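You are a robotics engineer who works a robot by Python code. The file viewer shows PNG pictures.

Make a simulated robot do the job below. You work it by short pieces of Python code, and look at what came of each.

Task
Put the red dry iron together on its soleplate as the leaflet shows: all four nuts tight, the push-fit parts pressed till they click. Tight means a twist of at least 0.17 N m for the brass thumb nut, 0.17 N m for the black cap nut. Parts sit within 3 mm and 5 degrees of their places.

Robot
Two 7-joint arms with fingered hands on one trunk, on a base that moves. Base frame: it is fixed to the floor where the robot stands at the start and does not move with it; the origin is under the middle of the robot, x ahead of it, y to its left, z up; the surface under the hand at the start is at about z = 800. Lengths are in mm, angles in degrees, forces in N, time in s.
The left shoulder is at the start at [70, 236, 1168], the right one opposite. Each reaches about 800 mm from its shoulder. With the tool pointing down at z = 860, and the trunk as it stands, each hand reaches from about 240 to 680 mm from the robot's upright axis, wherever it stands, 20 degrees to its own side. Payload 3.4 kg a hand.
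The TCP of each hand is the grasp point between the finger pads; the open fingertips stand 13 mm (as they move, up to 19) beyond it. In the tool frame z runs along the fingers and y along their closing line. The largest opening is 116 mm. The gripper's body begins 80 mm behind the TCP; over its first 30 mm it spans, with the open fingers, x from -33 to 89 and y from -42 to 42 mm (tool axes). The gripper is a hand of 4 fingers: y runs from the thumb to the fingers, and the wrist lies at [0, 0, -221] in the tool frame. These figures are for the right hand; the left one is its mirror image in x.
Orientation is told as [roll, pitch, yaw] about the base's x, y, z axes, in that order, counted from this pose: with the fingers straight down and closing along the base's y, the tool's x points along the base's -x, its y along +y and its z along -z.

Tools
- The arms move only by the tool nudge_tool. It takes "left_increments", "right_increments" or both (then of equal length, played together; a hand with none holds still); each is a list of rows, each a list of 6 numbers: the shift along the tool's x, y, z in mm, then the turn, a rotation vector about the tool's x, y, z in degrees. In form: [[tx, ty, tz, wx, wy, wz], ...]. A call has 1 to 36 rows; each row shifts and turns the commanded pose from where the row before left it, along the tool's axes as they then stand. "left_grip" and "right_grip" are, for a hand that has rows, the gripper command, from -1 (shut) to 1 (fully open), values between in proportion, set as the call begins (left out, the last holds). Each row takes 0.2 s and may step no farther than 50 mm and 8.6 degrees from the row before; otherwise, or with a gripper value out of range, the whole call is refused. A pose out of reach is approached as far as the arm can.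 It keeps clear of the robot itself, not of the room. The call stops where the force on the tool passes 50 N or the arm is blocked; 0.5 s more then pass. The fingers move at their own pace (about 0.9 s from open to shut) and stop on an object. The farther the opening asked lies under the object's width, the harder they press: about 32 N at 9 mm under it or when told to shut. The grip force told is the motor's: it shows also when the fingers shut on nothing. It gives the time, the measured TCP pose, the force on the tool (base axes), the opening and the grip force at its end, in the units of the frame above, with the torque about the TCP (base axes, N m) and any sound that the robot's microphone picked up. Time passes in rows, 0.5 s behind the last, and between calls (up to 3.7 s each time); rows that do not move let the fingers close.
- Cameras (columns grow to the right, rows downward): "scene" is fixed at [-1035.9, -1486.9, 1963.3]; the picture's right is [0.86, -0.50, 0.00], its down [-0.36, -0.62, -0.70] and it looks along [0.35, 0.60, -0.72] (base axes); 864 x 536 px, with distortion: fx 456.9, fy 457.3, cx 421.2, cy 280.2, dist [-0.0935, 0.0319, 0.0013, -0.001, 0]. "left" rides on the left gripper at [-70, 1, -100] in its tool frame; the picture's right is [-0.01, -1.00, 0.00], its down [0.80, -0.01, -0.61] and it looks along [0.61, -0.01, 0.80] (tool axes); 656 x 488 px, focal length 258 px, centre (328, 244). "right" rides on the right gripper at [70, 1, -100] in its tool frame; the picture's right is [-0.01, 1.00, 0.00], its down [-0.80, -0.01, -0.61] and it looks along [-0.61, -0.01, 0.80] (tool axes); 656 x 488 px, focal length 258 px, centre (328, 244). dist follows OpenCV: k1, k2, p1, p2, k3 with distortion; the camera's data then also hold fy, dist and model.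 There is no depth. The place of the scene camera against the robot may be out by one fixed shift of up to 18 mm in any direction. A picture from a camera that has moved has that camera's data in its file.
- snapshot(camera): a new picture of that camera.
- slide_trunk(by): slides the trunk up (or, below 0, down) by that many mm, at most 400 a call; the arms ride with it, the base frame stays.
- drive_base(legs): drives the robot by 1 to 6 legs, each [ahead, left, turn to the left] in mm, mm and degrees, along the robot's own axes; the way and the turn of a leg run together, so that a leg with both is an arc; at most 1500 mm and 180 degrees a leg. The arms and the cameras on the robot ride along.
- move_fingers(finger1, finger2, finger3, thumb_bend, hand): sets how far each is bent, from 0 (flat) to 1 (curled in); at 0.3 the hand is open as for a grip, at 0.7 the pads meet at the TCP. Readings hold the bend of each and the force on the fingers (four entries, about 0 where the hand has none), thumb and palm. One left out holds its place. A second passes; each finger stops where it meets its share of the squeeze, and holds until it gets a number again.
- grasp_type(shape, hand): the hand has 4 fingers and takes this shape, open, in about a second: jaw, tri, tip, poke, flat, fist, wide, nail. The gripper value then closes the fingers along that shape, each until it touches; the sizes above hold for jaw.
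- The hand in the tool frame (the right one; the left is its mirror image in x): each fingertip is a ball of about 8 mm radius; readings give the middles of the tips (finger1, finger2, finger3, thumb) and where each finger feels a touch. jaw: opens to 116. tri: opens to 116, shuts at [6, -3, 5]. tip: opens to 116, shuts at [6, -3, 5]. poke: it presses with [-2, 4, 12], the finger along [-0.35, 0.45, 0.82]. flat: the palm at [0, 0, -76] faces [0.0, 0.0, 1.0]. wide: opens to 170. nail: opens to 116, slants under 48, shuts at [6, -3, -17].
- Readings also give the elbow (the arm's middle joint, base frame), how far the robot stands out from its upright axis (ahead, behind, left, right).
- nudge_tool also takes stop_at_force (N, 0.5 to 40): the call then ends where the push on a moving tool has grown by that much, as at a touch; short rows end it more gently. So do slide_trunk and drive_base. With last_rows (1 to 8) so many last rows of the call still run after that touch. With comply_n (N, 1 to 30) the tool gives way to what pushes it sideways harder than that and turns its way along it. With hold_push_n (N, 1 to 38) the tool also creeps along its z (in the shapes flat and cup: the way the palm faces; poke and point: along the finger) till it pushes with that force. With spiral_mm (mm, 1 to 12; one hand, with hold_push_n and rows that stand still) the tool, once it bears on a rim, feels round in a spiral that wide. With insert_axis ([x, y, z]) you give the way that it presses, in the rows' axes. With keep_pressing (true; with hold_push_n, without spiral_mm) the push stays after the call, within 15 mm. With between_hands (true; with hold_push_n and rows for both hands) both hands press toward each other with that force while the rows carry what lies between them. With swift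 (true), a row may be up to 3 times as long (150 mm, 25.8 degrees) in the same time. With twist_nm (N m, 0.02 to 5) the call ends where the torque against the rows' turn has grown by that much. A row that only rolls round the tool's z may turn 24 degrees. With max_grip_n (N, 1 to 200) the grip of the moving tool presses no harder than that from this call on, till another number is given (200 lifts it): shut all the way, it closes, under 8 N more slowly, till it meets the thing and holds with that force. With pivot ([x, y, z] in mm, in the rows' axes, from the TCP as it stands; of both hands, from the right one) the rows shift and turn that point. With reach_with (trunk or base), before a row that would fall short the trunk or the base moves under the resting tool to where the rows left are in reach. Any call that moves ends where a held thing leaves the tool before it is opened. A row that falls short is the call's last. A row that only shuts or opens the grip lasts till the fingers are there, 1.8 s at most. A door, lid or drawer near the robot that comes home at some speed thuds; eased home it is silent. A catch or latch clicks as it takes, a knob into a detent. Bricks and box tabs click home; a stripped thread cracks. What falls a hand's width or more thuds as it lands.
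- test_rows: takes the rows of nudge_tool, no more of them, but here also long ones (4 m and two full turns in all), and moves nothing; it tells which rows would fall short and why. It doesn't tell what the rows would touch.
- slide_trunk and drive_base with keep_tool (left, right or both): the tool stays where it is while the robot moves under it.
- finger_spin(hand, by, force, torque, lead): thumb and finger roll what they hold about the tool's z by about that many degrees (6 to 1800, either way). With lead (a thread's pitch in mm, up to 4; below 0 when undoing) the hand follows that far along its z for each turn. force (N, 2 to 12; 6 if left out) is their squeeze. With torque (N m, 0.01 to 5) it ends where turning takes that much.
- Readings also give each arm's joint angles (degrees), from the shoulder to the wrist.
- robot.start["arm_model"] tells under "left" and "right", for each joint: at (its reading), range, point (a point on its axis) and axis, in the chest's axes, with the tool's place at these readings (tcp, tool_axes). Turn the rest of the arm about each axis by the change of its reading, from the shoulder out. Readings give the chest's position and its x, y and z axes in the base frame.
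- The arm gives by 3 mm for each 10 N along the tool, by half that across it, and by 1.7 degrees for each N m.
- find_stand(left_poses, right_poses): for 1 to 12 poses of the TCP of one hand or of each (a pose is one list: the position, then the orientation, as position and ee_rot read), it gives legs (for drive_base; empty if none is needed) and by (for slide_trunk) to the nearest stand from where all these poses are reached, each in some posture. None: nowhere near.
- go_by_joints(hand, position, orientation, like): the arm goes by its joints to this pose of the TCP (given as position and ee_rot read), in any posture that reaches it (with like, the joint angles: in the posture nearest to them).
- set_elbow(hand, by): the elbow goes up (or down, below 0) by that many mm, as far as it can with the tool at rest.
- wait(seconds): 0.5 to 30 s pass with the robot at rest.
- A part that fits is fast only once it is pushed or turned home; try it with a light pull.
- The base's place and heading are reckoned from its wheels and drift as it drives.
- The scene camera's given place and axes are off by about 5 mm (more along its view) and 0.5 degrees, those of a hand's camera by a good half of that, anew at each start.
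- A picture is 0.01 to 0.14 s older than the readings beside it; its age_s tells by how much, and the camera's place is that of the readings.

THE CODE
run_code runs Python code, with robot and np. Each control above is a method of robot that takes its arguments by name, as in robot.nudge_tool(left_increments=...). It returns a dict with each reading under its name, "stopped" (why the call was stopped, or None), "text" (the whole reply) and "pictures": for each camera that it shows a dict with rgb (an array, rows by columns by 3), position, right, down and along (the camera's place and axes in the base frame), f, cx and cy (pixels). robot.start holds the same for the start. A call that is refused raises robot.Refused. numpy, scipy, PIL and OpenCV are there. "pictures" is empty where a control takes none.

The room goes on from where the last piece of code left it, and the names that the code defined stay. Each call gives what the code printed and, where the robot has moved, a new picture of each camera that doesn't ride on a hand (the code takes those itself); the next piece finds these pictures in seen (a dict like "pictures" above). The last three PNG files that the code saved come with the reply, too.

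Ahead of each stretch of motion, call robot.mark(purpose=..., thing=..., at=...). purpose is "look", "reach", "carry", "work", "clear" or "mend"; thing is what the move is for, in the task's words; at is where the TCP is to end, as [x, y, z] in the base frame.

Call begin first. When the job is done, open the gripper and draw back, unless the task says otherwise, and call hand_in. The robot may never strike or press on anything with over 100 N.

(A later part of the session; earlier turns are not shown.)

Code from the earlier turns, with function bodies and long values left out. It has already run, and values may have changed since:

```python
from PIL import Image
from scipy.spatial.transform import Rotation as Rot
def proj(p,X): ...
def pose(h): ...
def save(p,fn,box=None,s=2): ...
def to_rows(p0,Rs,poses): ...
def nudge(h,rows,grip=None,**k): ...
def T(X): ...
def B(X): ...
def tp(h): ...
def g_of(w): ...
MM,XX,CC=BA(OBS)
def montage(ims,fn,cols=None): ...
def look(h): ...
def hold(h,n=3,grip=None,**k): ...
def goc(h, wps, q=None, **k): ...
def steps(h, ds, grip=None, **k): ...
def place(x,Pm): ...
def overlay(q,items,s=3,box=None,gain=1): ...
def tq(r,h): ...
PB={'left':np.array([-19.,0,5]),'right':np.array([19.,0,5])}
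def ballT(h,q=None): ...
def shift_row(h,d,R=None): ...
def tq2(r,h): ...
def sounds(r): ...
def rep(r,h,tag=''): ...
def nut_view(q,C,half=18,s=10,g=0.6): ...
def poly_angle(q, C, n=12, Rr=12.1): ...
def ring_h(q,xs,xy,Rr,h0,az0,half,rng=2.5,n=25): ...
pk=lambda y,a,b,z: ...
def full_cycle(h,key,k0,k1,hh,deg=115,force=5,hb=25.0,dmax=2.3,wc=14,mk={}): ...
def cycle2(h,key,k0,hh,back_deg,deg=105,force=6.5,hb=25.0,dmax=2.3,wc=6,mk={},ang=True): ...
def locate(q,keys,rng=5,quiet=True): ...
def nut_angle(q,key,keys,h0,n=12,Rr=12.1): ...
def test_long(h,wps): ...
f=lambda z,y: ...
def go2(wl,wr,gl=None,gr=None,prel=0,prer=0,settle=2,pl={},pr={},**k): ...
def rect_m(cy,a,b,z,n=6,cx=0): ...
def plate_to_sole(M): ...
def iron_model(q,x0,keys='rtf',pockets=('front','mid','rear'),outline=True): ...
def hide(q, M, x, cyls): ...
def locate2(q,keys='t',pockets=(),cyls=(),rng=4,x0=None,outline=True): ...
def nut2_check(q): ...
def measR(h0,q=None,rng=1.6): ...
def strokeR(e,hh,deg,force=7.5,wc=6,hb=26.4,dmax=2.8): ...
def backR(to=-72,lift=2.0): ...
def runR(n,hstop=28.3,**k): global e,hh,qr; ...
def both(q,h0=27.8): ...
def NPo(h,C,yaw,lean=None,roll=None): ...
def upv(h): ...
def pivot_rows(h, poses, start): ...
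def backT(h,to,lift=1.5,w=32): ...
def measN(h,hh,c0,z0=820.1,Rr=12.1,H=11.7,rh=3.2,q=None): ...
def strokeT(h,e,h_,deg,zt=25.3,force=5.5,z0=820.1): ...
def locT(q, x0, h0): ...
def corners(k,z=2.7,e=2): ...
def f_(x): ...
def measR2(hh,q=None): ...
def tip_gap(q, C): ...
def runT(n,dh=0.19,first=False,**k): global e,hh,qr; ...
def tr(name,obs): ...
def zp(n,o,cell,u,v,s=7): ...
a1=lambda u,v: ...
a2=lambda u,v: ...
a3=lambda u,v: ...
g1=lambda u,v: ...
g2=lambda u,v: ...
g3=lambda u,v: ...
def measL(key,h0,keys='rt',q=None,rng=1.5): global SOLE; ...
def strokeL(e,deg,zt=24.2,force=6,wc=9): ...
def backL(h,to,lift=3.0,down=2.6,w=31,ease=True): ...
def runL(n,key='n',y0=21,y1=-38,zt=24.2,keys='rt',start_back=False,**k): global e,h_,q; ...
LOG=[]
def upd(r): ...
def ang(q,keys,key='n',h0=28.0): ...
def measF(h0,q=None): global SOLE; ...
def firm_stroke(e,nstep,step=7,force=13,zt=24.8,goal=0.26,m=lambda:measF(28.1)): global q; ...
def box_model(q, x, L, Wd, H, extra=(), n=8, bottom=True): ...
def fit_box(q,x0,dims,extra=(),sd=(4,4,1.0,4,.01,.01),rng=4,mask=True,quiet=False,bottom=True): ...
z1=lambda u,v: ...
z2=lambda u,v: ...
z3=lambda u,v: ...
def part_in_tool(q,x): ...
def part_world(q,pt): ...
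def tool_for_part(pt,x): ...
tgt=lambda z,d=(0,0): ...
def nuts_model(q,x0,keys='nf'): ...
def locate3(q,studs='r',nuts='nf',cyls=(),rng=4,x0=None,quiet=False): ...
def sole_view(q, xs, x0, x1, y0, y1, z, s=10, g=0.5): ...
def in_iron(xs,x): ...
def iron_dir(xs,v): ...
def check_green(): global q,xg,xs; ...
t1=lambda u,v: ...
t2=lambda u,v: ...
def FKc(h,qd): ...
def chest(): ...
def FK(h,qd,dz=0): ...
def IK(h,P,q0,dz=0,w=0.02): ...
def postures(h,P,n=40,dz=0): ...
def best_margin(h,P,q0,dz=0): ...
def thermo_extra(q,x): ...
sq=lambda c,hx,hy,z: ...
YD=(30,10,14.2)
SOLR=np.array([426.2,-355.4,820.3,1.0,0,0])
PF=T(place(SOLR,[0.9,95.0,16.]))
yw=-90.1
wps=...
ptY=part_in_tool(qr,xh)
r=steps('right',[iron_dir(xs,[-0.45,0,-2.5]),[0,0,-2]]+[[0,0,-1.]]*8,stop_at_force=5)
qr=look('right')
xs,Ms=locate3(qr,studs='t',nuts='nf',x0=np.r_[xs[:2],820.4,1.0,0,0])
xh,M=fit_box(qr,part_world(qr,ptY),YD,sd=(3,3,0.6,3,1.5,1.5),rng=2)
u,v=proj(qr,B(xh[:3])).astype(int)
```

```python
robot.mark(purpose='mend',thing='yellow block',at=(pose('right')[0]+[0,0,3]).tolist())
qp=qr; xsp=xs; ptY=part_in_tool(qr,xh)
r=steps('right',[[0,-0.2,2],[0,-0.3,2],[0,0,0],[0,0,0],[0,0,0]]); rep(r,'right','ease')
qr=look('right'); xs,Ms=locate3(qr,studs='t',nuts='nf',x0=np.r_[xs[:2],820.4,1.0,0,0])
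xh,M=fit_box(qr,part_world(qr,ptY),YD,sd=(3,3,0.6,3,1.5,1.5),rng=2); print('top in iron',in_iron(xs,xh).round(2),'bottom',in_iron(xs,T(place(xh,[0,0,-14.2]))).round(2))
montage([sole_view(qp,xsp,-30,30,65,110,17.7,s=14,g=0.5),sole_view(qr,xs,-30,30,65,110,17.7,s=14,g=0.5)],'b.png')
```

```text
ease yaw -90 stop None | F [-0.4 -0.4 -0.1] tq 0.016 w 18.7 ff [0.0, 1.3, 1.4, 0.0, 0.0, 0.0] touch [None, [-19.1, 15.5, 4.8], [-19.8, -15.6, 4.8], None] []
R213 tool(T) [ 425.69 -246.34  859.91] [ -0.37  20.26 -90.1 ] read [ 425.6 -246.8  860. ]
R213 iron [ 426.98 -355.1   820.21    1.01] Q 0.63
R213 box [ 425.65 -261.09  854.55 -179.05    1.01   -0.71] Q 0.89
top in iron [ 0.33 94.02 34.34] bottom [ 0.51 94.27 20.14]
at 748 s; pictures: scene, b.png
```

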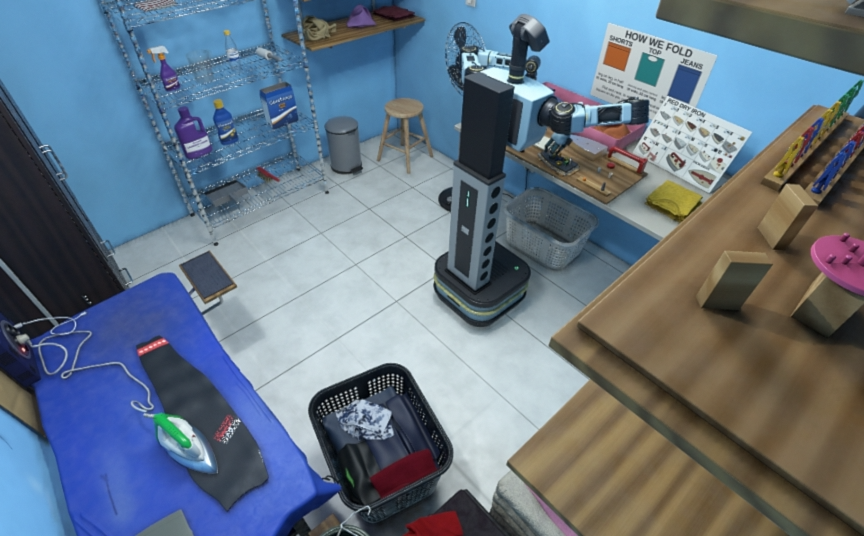

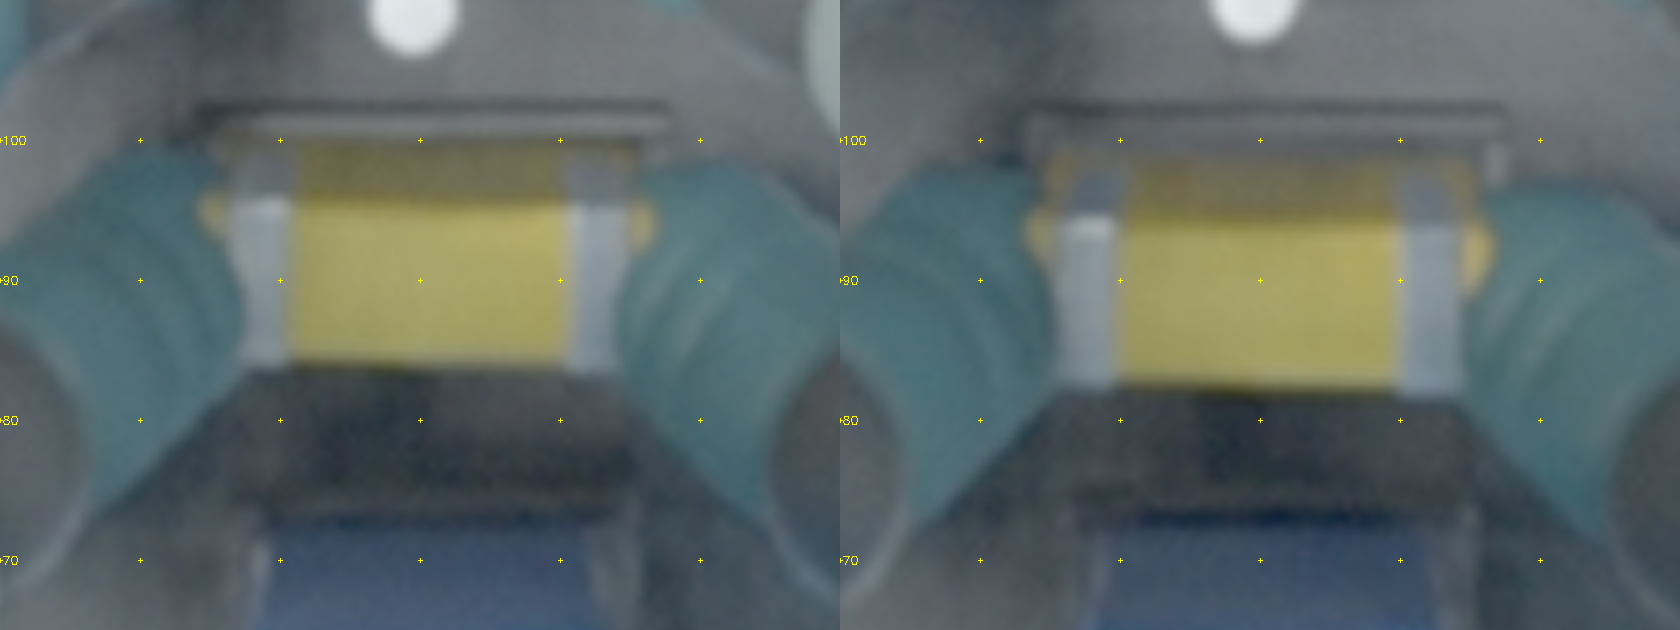

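```python
r=hold('right',2,g_of(15),max_grip_n=6); rep(r,'right','firm'); print(r['right_fingertips'])
robot.mark(purpose='work',thing='yellow block',at=(pose('right')[0]+[0,0,-5]).tolist())
ptY=part_in_tool(qr,xh)
r=steps('right',[iron_dir(xs,[0.25,0.1,-1])]+[[0,0,-0.7]]*8,stop_at_force=3); rep(r,'right','press'); print(r['right_fingertips'])
qr=look('right'); xs,Ms=locate3(qr,studs='t',nuts='nf',x0=np.r_[xs[:2],820.4,1.0,0,0])
xh,M=fit_box(qr,part_world(qr,ptY),YD,sd=(3,3,0.6,3,1.5,1.5),rng=2); print('top in iron',in_iron(xs,xh).round(2),'bottom',in_iron(xs,T(place(xh,[0,0,-14.2]))).round(2))
montage([sole_view(qp,xsp,-30,30,65,110,17.7,s=14,g=0.5),sole_view(qr,xs,-30,30,65,110,17.7,s=14,g=0.5)],'b.png')
```

```text
firm yaw -90 stop None | F [ 0.1 -0.3  0.3] tq -0.022 w 17.1 ff [0.1, 5.4, 5.5, 0.0, 0.0, 0.0] touch [None, [-18.8, 15.1, 3.8], [-20.1, -15.2, 3.9], None] []
[[18.8, 6.9, 0.8], [-19.3, 17.3, 4.4], [-19.6, -17.7, 4.6], [18.7, -11.2, 2.6]]
press yaw -90 stop stopped in row 6 (right hand): the force on the tool changed by as much as was asked; the commanded pose now lies on the row's line, as far along as the tool got | F [ 1.1 -0.4  2.4] tq 0.011 w 17.1 ff [0.0, 1.6, 1.2, 0.1, 0.0, 0.0] touch [None, [-19.1, 15.2, 4.9], [-18.6, -15.7, 5.4], None] []
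[[19.2, 15.1, 4.2], [-18.7, 18.4, 5.0], [-19.5, -19.0, 5.3], [19.4, -16.5, 4.6]]
R214 tool(T) [ 423.98 -246.5   857.46] [ -0.29  20.16 -90.06] read [ 426.6 -246.2  857.9]
R214 iron [ 425.22 -355.48  820.07    0.95] Q 0.60
R214 box [ 424.33 -260.59  852.66 -180.08    2.03    0.49] Q 0.86
top in iron [ 0.68 94.88 32.6 ] bottom [ 0.57 95.39 18.41]
at 750 s; pictures: scene, b.png
```

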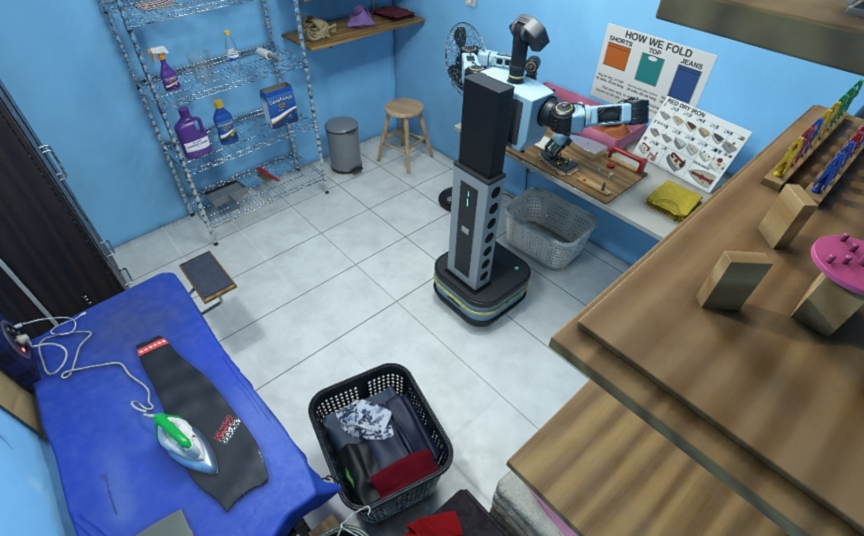

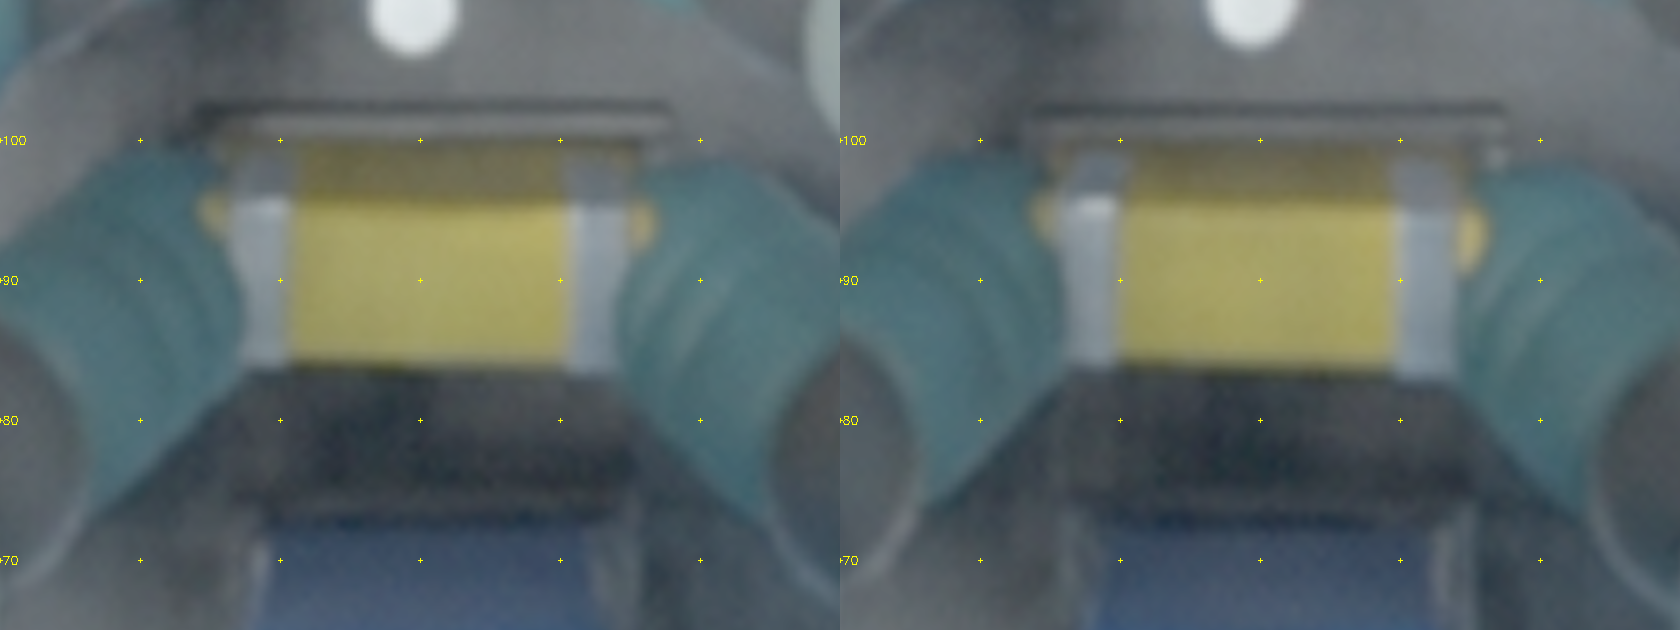

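```python
ims=[sole_view(CC[n],CC[n]['xs'],-22,22,84,106,17.7,s=22,g=0.6) for n in ('L201','L202','L203','L204')]
montage(ims,'a.png',cols=2)
def stretch(im):
    im=im.astype(float); lo,hi=np.percentile(im,1),np.percentile(im,90); return np.clip((im-lo)/(hi-lo)*255,0,255).astype(np.uint8)
ims=[stretch(sole_view(CC[n],CC[n]['xs'],-22,22,84,106,17.7,s=22,g=0.6)) for n in ('R211','R212','R213','R214')]
montage(ims,'b.png',cols=2)
```

```text
at 750 s; pictures: a.png, b.png
```

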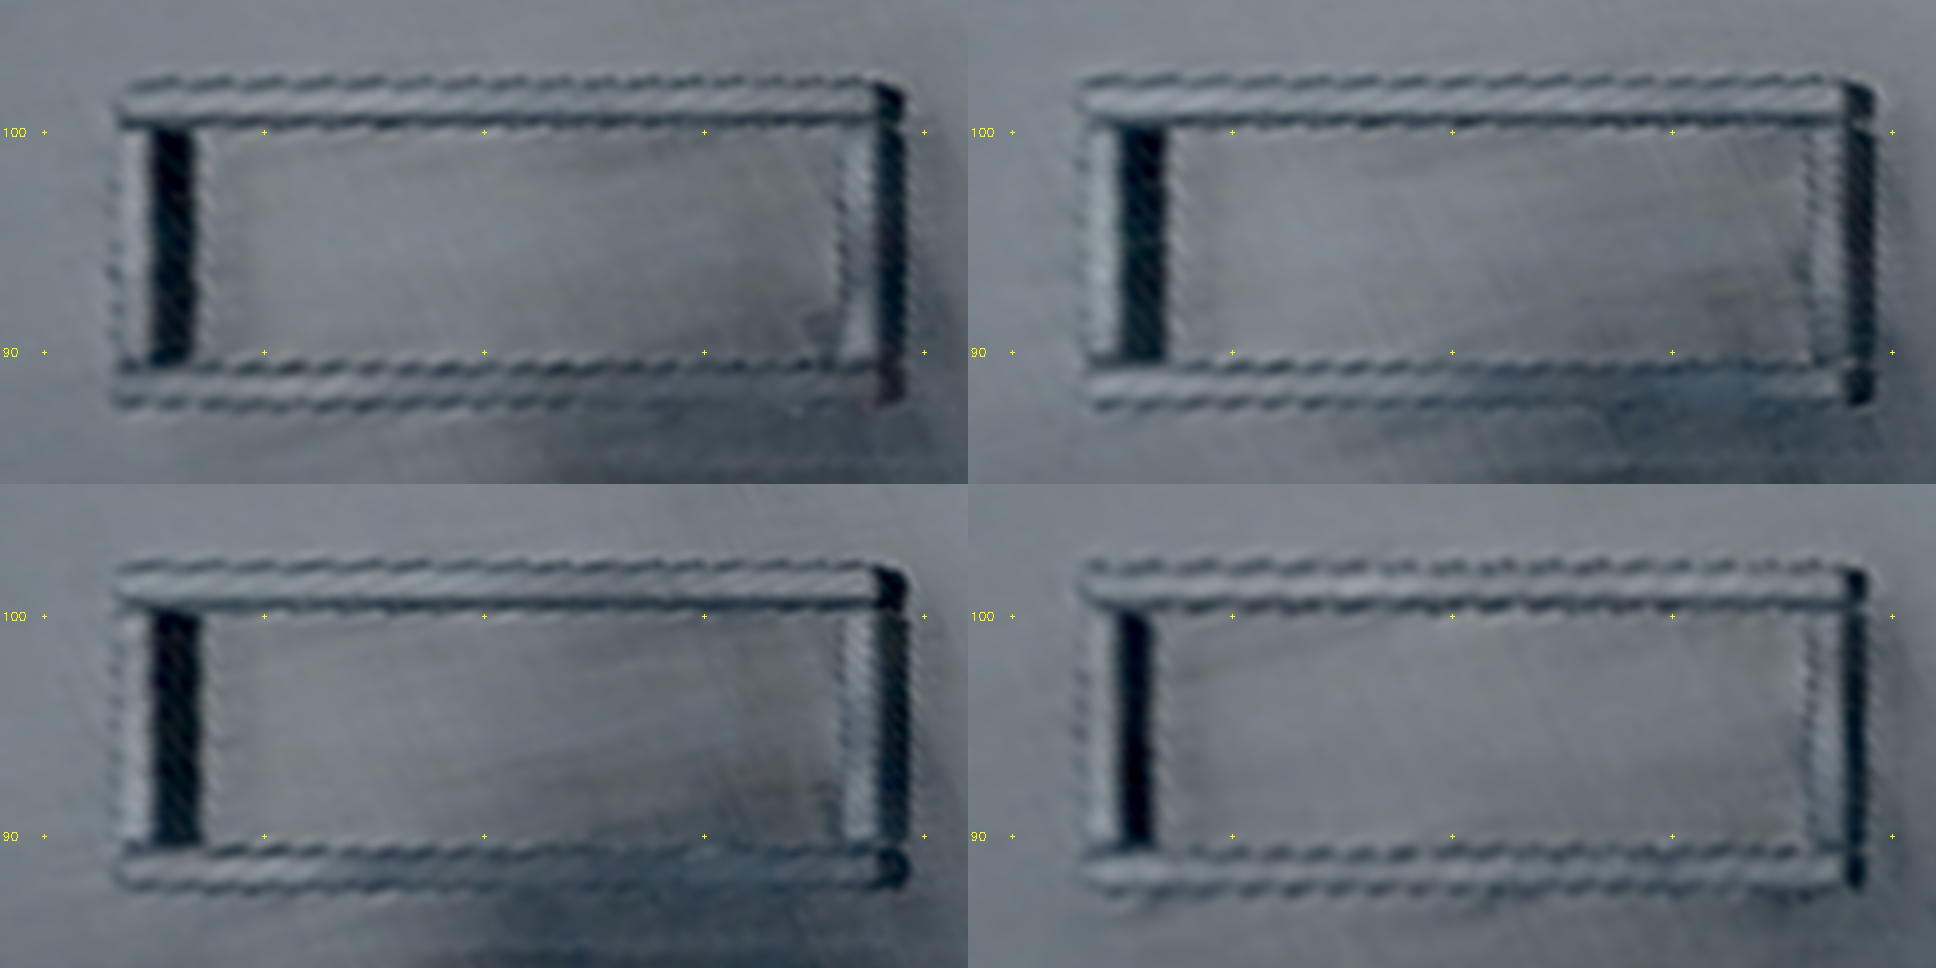

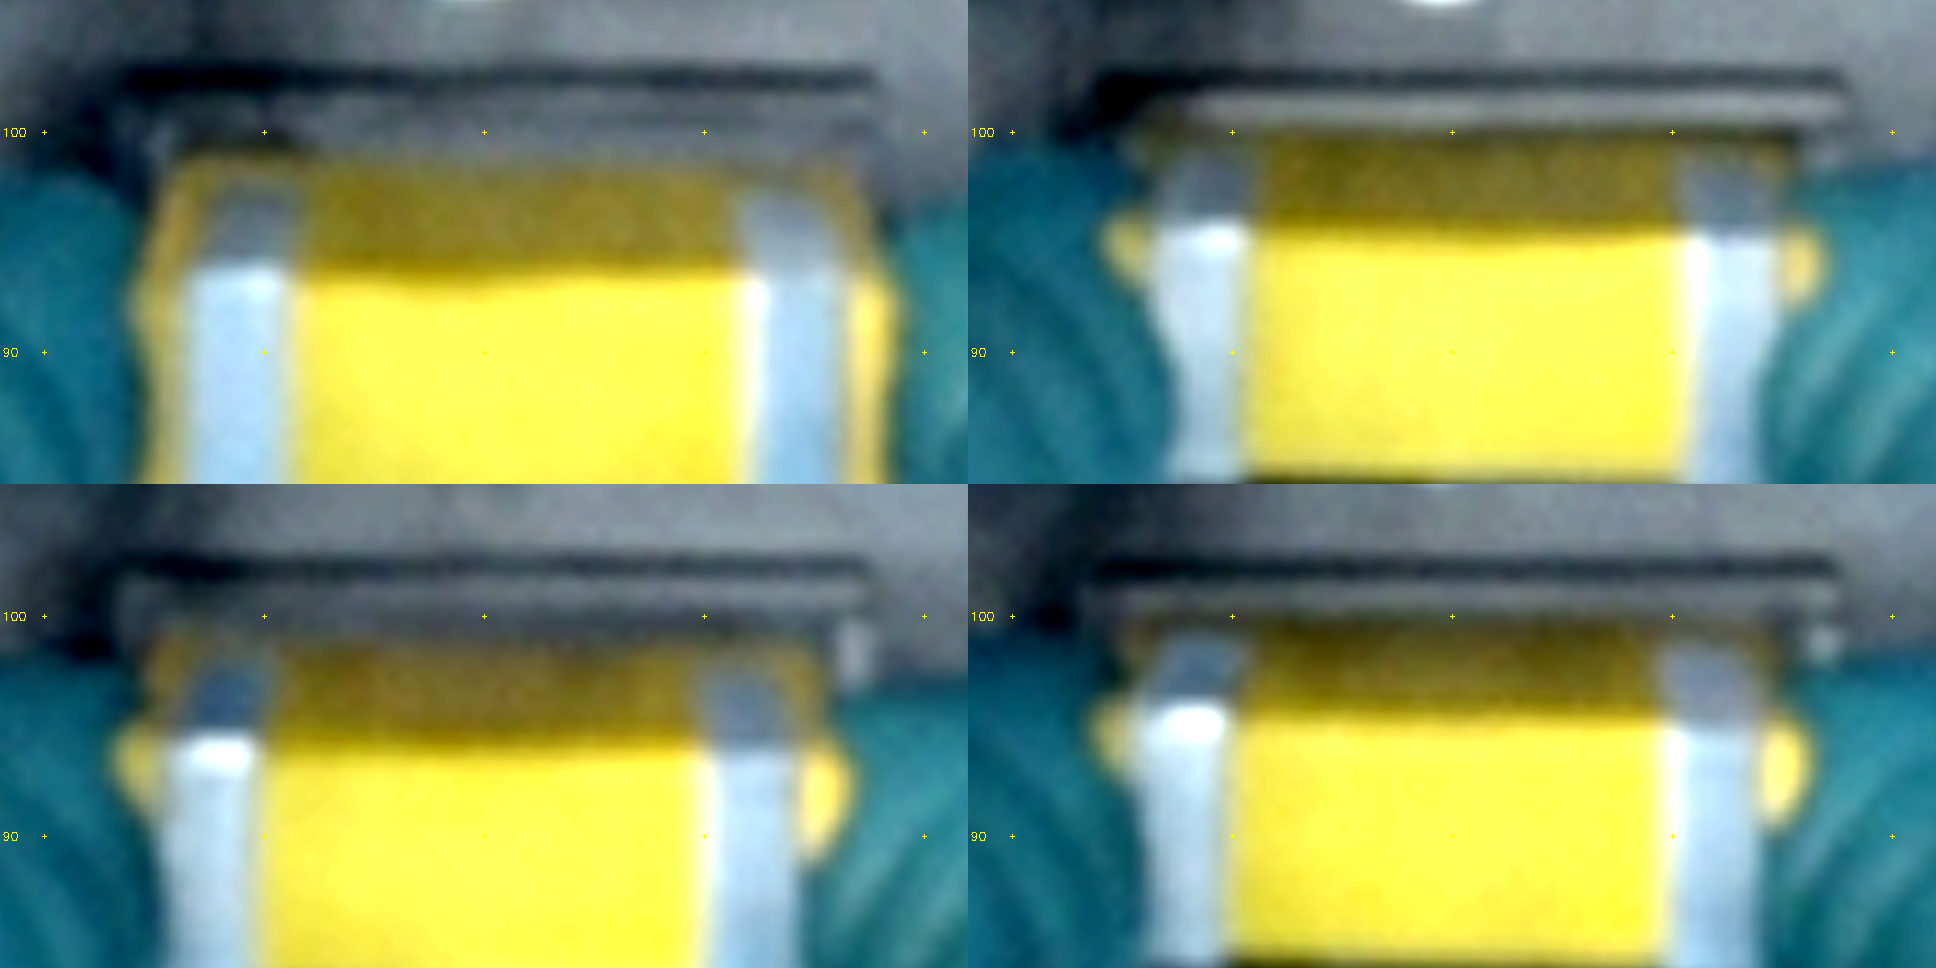

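```python
robot.mark(purpose='mend',thing='yellow block',at=(pose('right')[0]+[0,0,1]).tolist())
ptY=part_in_tool(qr,xh)
p,R=pose('right'); c=ballT('right'); yw=tp('right')[1][2]
R1=Rot.from_euler('z',0.9,degrees=True).as_matrix()@R; c1=B(c+[0.3,-0.65,1.4])
rows=[[0]*6]+to_rows(p,R,[(p+[0,0,1.4],R),(c1-R1@PB['right'],R1)])+[[0]*6]*2
r=nudge('right',rows,g_of(13),max_grip_n=5); rep(r,'right'); print(r['right_fingertips'])
def ycheck():
    global qr,xs,xh,ptY
    qr=look('right'); xs,Ms=locate3(qr,studs='t',nuts='nf',x0=np.r_[xs[:2],820.4,1.0,0,0])
    xh,M=fit_box(qr,part_world(qr,ptY),YD,sd=(3,3,0.4,3,1.5,1.5),rng=2); print('top in iron',in_iron(xs,xh).round(2),'bottom',in_iron(xs,T(place(xh,[0,0,-14.2]))).round(2))
    montage([stretch(sole_view(k,k['xs'],-22,22,78,106,17.7,s=22,g=0.6)) for k in (CC['R214'],qr)],'b.png')
ycheck()
```

```text
yaw -90 stop None | F [ 0.7 -0.3 -1.5] tq 0.019 w 13.4 ff [0.1, 3.4, 3.4, 0.0, 0.0, 0.0] touch [None, [-19.3, 15.1, 5.8], [-18.7, -15.3, 6.3], None] []
[[19.1, 14.4, 5.0], [-19.2, 18.0, 6.3], [-18.3, -18.3, 6.6], [19.3, -15.3, 5.6]]
R215 tool(T) [ 424.85 -245.95  860.08] [ -0.46  20.11 -89.66] read [ 426.1 -245.7  859.4]
R215 iron [ 425.59 -354.34  821.55    0.83] Q 0.61
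R215 box [ 424.93 -259.4   855.32 -179.45    2.94    1.77] Q 0.79
top in iron [ 0.71 94.93 33.77] bottom [ 0.28 95.66 19.6 ]
at 752 s; pictures: scene, b.png
```

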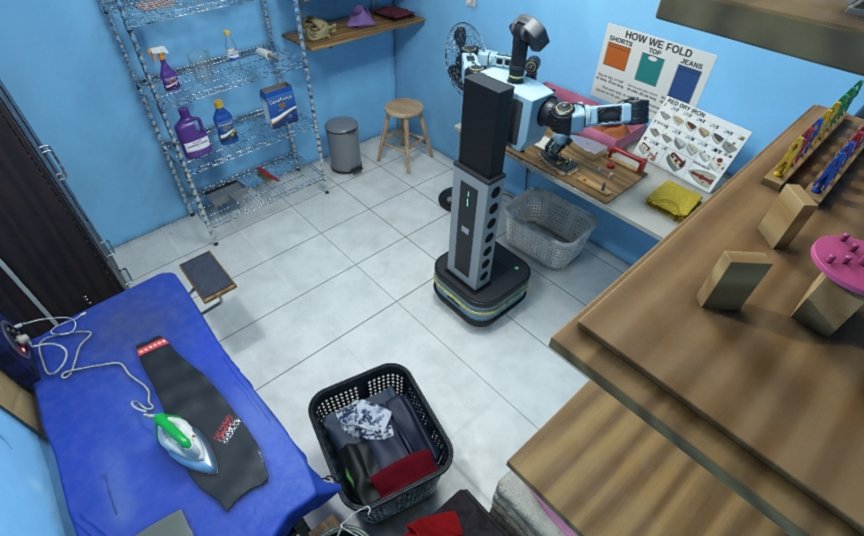

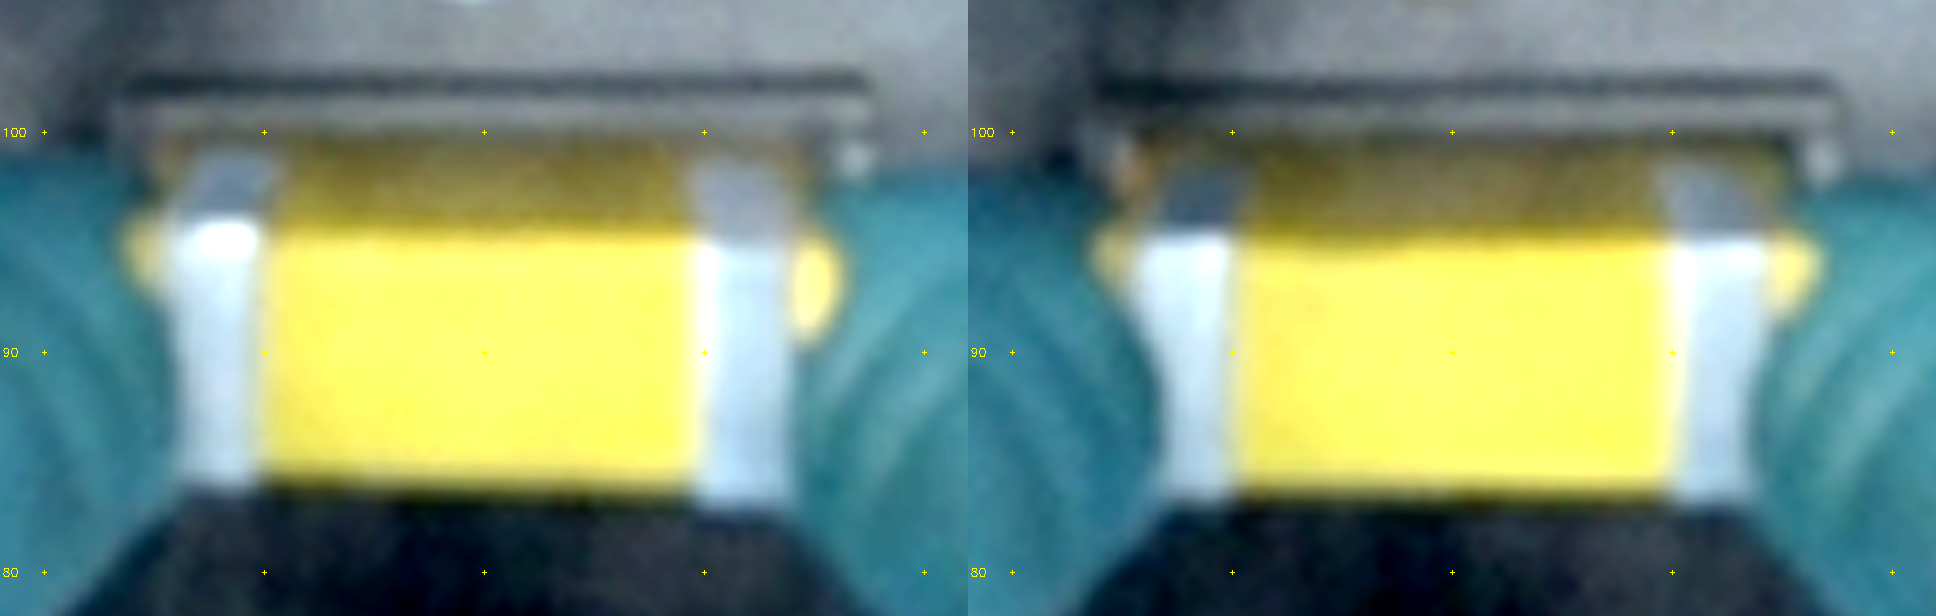

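```python
for t in LOG[-5:]:
    print('\n'.join(l for l in t.split('\n') if not l.startswith(('left','trunk','robot x','stands','chest')))); print('-----')
```

```text
clock: 746.0
right_position: [461.2, -169.3, 856.8]
right_ee_rot: [-0.3, 20.1, -80.3]
right_force: [0.3, -2.0, 11.0]
right_torque: [-0.08, -0.1, -0.05]
right_grip_width: 17.4
right_finger_force: 7.1
right_shape: jaw
right_bend: [0.71, 0.63, 0.64, 0.66]
right_finger forces: [0.1, 5.4, 5.2, 0.0, 0.0, 0.0]
right_fingertips: [[19.1, 7.5, 1.5], [-19.3, 17.9, 4.3], [-18.9, -17.3, 4.3], [19.0, -10.1, 2.1]]
right_touch: [-, [-19.1, 16.6, 4.1], [-18.8, -13.8, 4.1], -]
right_joint angles: [103.7, 44.7, -126.1, 134.0, 79.0, -44.3, 88.6]
right_elbow: [487.9, -516.9, 1202.9]
right joints allow a turn about the tool's z of: [80.0, -260.0]
stopped in row 9 (right hand): the force on the tool changed by as much as was asked; the commanded pose now lies on the row's line, as far along as the tool got
-----
clock: 747.7
right_position: [461.4, -170.8, 860.0]
right_ee_rot: [-0.3, 20.2, -80.3]
right_force: [-0.3, -0.5, -0.1]
right_mean force: [-0.03, -0.02, -0.05]
right_torque: [0.01, -0.01, 0.01]
right_grip_width: 18.7
right_finger_force: 0.1
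right_shape: jaw
right_bend: [0.64, 0.63, 0.63, 0.64]
right_finger forces: [0.0, 1.3, 1.4, 0.0, 0.0, 0.0]
right_fingertips: [[19.5, 17.5, 4.5], [-18.9, 17.9, 4.7], [-19.7, -19.0, 5.5], [19.2, -18.5, 5.1]]
right_touch: [-, [-19.1, 15.5, 4.8], [-19.8, -15.6, 4.8], -]
right_joint angles: [104.2, 45.3, -125.8, 134.5, 79.7, -44.7, 88.2]
right_elbow: [485.2, -520.2, 1201.7]
right joints allow a turn about the tool's z of: [80.0, -260.0]
-----
clock: 748.4
right_position: [461.4, -170.7, 860.0]
right_ee_rot: [-0.3, 20.2, -80.3]
right_force: [0.2, -0.3, 0.3]
right_mean force: [-0.28, 0.01, -0.02]
right_torque: [-0.02, 0.02, -0.02]
right_grip_width: 17.1
right_finger_force: 6.1
right_shape: jaw
right_bend: [0.71, 0.63, 0.64, 0.65]
right_finger forces: [0.1, 5.4, 5.5, 0.0, 0.0, 0.0]
right_fingertips: [[18.8, 6.9, 0.8], [-19.3, 17.3, 4.4], [-19.6, -17.7, 4.6], [18.7, -11.2, 2.6]]
right_touch: [-, [-18.8, 15.1, 3.8], [-20.1, -15.2, 3.9], -]
right_joint angles: [104.2, 45.3, -125.8, 134.5, 79.7, -44.7, 88.2]
right_elbow: [485.2, -520.2, 1201.7]
right joints allow a turn about the tool's z of: [80.0, -260.0]
-----
clock: 750.0
right_position: [462.3, -170.0, 857.9]
right_ee_rot: [-0.3, 20.1, -80.3]
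right_force: [1.2, -0.2, 2.4]
right_torque: [-0.13, -0.04, 0.03]
right_grip_width: 17.1
right_finger_force: 0.0
right_shape: jaw
right_bend: [0.65, 0.63, 0.62, 0.64]
right_finger forces: [0.0, 1.6, 1.2, 0.1, 0.0, 0.0]
right_fingertips: [[19.2, 15.1, 4.2], [-18.7, 18.4, 5.0], [-19.5, -19.0, 5.3], [19.4, -16.5, 4.6]]
right_touch: [-, [-19.1, 15.2, 4.9], [-18.6, -15.7, 5.4], -]
right_joint angles: [103.8, 45.0, -125.9, 134.3, 79.1, -44.5, 88.5]
right_elbow: [487.5, -517.1, 1201.8]
right joints allow a turn about the tool's z of: [80.0, -260.0]
stopped in row 6 (right hand): the force on the tool changed by as much as was asked; the commanded pose now lies on the row's line, as far along as the tool got
-----
clock: 751.9
right_position: [461.7, -169.6, 859.4]
right_ee_rot: [-0.4, 20.0, -79.9]
right_force: [0.7, -0.2, -1.5]
right_mean force: [0.02, 0.2, -0.16]
right_torque: [0.0, 0.01, 0.03]
right_grip_width: 13.4
right_finger_force: 0.0
right_shape: jaw
right_bend: [0.66, 0.63, 0.63, 0.65]
right_finger forces: [0.1, 3.4, 3.4, 0.0, 0.0, 0.0]
right_fingertips: [[19.1, 14.4, 5.0], [-19.2, 18.0, 6.3], [-18.3, -18.3, 6.6], [19.3, -15.3, 5.6]]
right_touch: [-, [-19.3, 15.1, 5.8], [-18.7, -15.3, 6.3], -]
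right_joint angles: [104.0, 45.2, -125.7, 134.2, 80.1, -44.7, 87.2]
right_elbow: [484.3, -518.2, 1202.8]
right joints allow a turn about the tool's z of: [90.0, -260.0]
-----
at 752 s; pictures: none, as the robot has not moved
```

```python
def rep(r,h,tag=''):
    m=r.get(h+'_mean force'); 
    print(tag,'yaw %.0f stop %s | F %s mean %s tq %.3f w %.1f ff %s touch %s'%(tp(h)[1][2],(r['stopped'] or '')[:70],T(np.array(r[h+'_force'])).round(1),None if m is None else T(np.array(m)).round(2),tq2(r,h),r[h+'_grip_width'],r[h+'_finger forces'],r.get(h+'_touch')),sounds(r))
r=steps('right',[[0.25,-0.75,0],[0,0,0],[0,0,0]]); rep(r,'right'); ycheck()
```

```text
yaw -90 stop  | F [0.3 0.8 0.2] mean [-0.17  0.14 -0.33] tq 0.015 w 13.5 ff [0.1, 7.4, 7.4, 0.0, 0.1, 0.0] touch [None, [-19.0, 15.3, 4.6], [-18.5, -15.1, 5.0], None] []
R216 tool(T) [ 425.26 -246.5   859.66] [ -0.47  20.12 -89.67] read [ 426.4 -246.2  859. ]
R216 iron [ 425.73 -354.38  821.01    0.96] Q 0.64
R216 box [ 425.95 -259.91  855.3  -178.61    5.29    0.33] Q 0.89
top in iron [ 1.8  94.46 34.29] bottom [ 1.74 95.77 20.15]
at 753 s; pictures: scene, b.png
```

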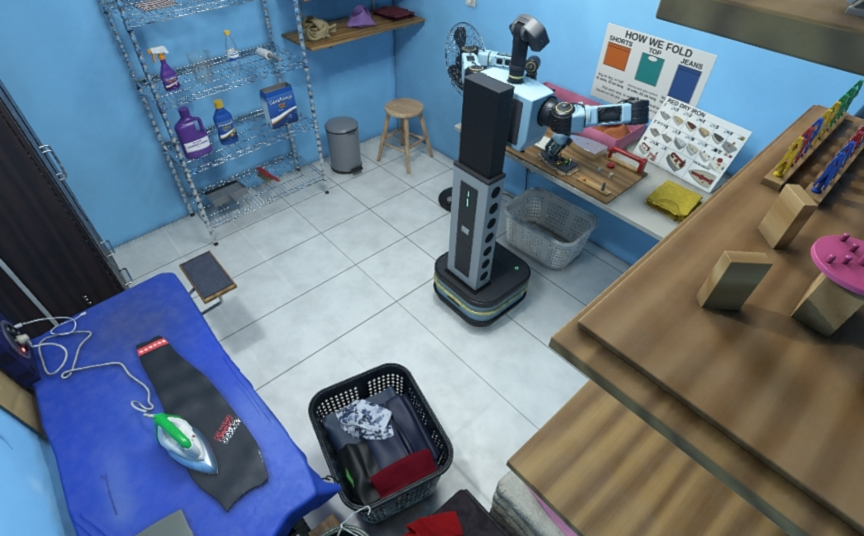

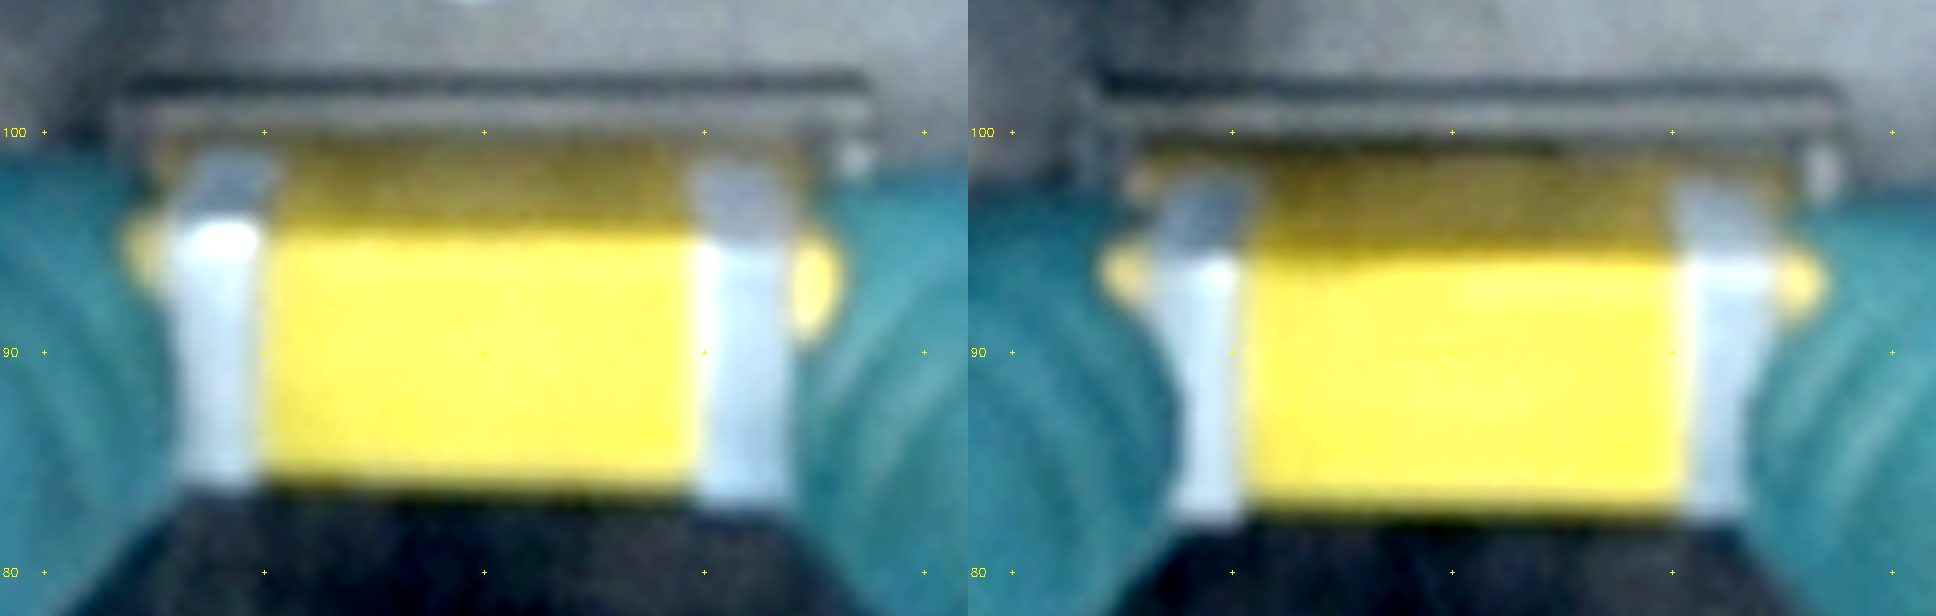

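```python
robot.mark(purpose='work',thing='yellow block',at=(pose('right')[0]+[0,0,-5]).tolist())
ptY=part_in_tool(qr,xh)
ax=(pose('right')[1].T@np.array([0,0,-1.])).tolist()
r=nudge('right',[shift_row('right',[0,-0.35,0])]+[[0]*6]*8,hold_push_n=4,insert_axis=ax); rep(r,'right','press'); print(r['right_fingertips']); ycheck()
```

```text
press yaw -90 stop  | F [0.4 0.2 1. ] mean [-0.15 -0.49  4.06] tq -0.027 w 14.0 ff [0.0, 1.1, 0.9, 0.0, 0.0, 0.0] touch [None, [-19.7, 15.2, 6.1], [-18.6, -15.0, 5.7], None] []
[[19.1, 14.4, 5.0], [-18.5, 17.8, 6.0], [-19.4, -19.1, 5.5], [19.3, -15.3, 5.6]]
R217 tool(T) [ 425.6  -248.87  858.48] [ -0.12  20.26 -89.47] read [ 425.  -247.7  857.9]
R217 iron [ 426.28 -356.41  820.64    0.83] Q 0.66
R217 box [ 425.31 -261.3   853.77 -178.89    1.69   -0.46] Q 0.91
top in iron [ 0.41 95.11 33.12] bottom [ 0.53 95.53 18.93]
at 756 s; pictures: scene, b.png
```

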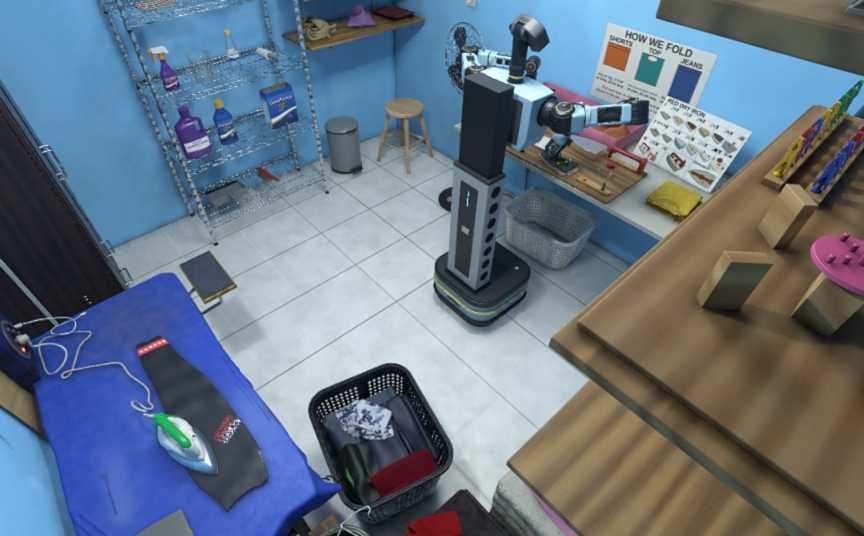

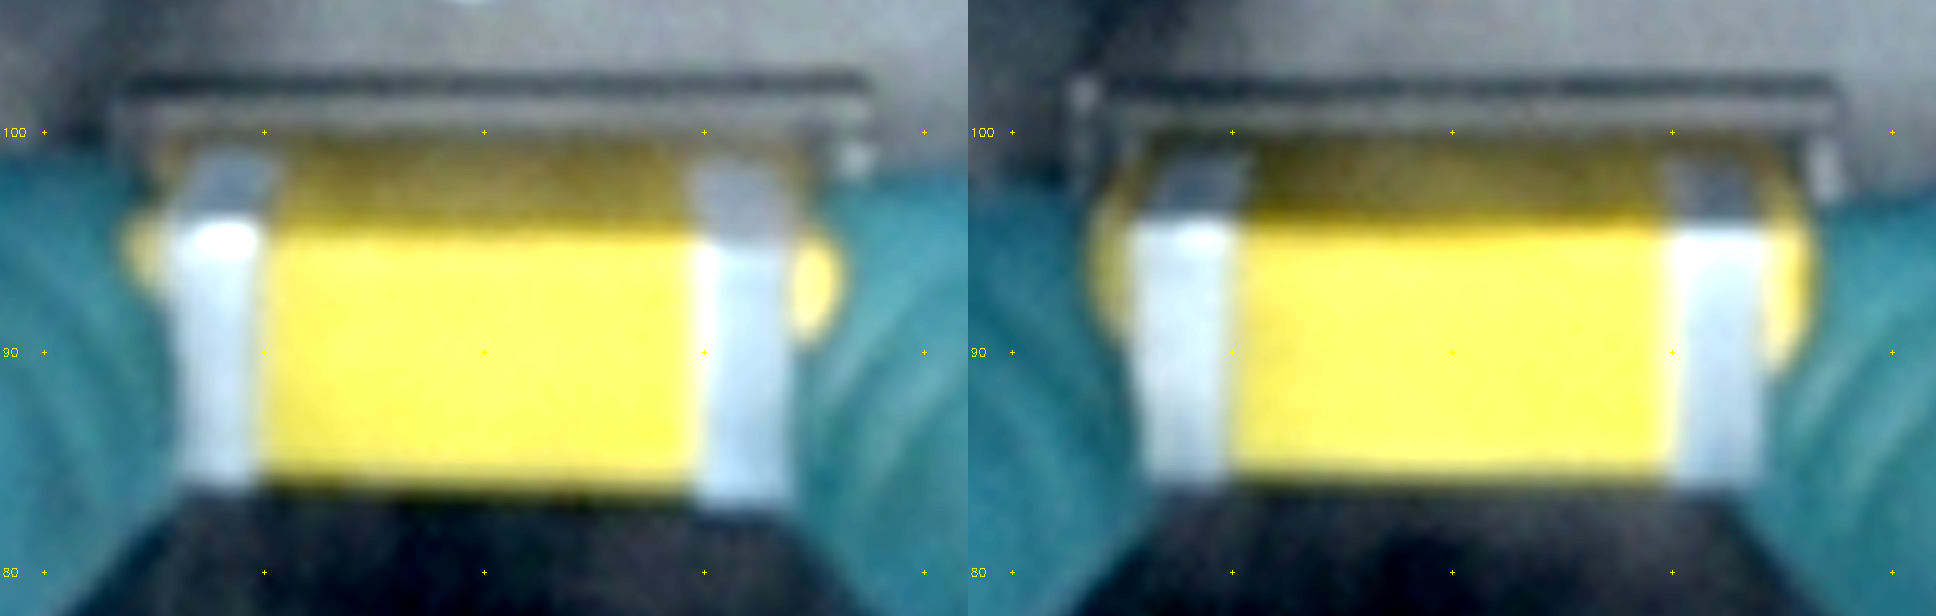

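```python
robot.mark(purpose='mend',thing='yellow block',at=(pose('right')[0]+[0,0,16]).tolist())
xprev=xh.copy()
r=nudge('right',[[0]*6]*2+[shift_row('right',[0,0.5,5]),shift_row('right',[0,0.5,7]),shift_row('right',[0,0,4])]+[[0]*6]*2,g_of(35)); rep(r,'right','open')
qr=look('right'); xs,Ms=locate3(qr,studs='t',nuts='nf',x0=np.r_[xs[:2],820.4,1.0,0,0])
for z0 in (29,32):
    xh,M=fit_box(qr,np.r_[T(place(xs,[0.5,95,z0])),-179,0,0],YD,sd=(3,3,2,3,1.5,1.5),rng=2,bottom=False); print('top in iron',in_iron(xs,xh).round(2))
montage([stretch(sole_view(k,k['xs'],-22,22,78,106,17.7,s=22,g=0.6)) for k in (CC['R217'],qr)],'b.png')
```

```text
open yaw -89 stop  | F [-0.5  0.6 -0.8] mean [-0.63 -0.31 -0.36] tq 0.008 w 35.5 ff [0.0, 0.0, 0.0, 0.0, 0.1, 0.0] touch None []
R218 tool(T) [ 425.03 -245.6   873.51] [ -0.1   20.37 -89.55] read [ 427.5 -245.9  873. ]
R218 iron [ 425.05 -354.67  821.68    0.89] Q 0.61
R218 box [ 423.97 -260.2   853.39 -180.84   -0.03   -0.04] Q 0.91
top in iron [ 0.4  94.47 31.71]
R218 box [ 423.98 -260.1   853.72 -180.87    0.08   -0.01] Q 0.91
top in iron [ 0.41 94.57 32.04]
at 758 s; pictures: scene, b.png
```

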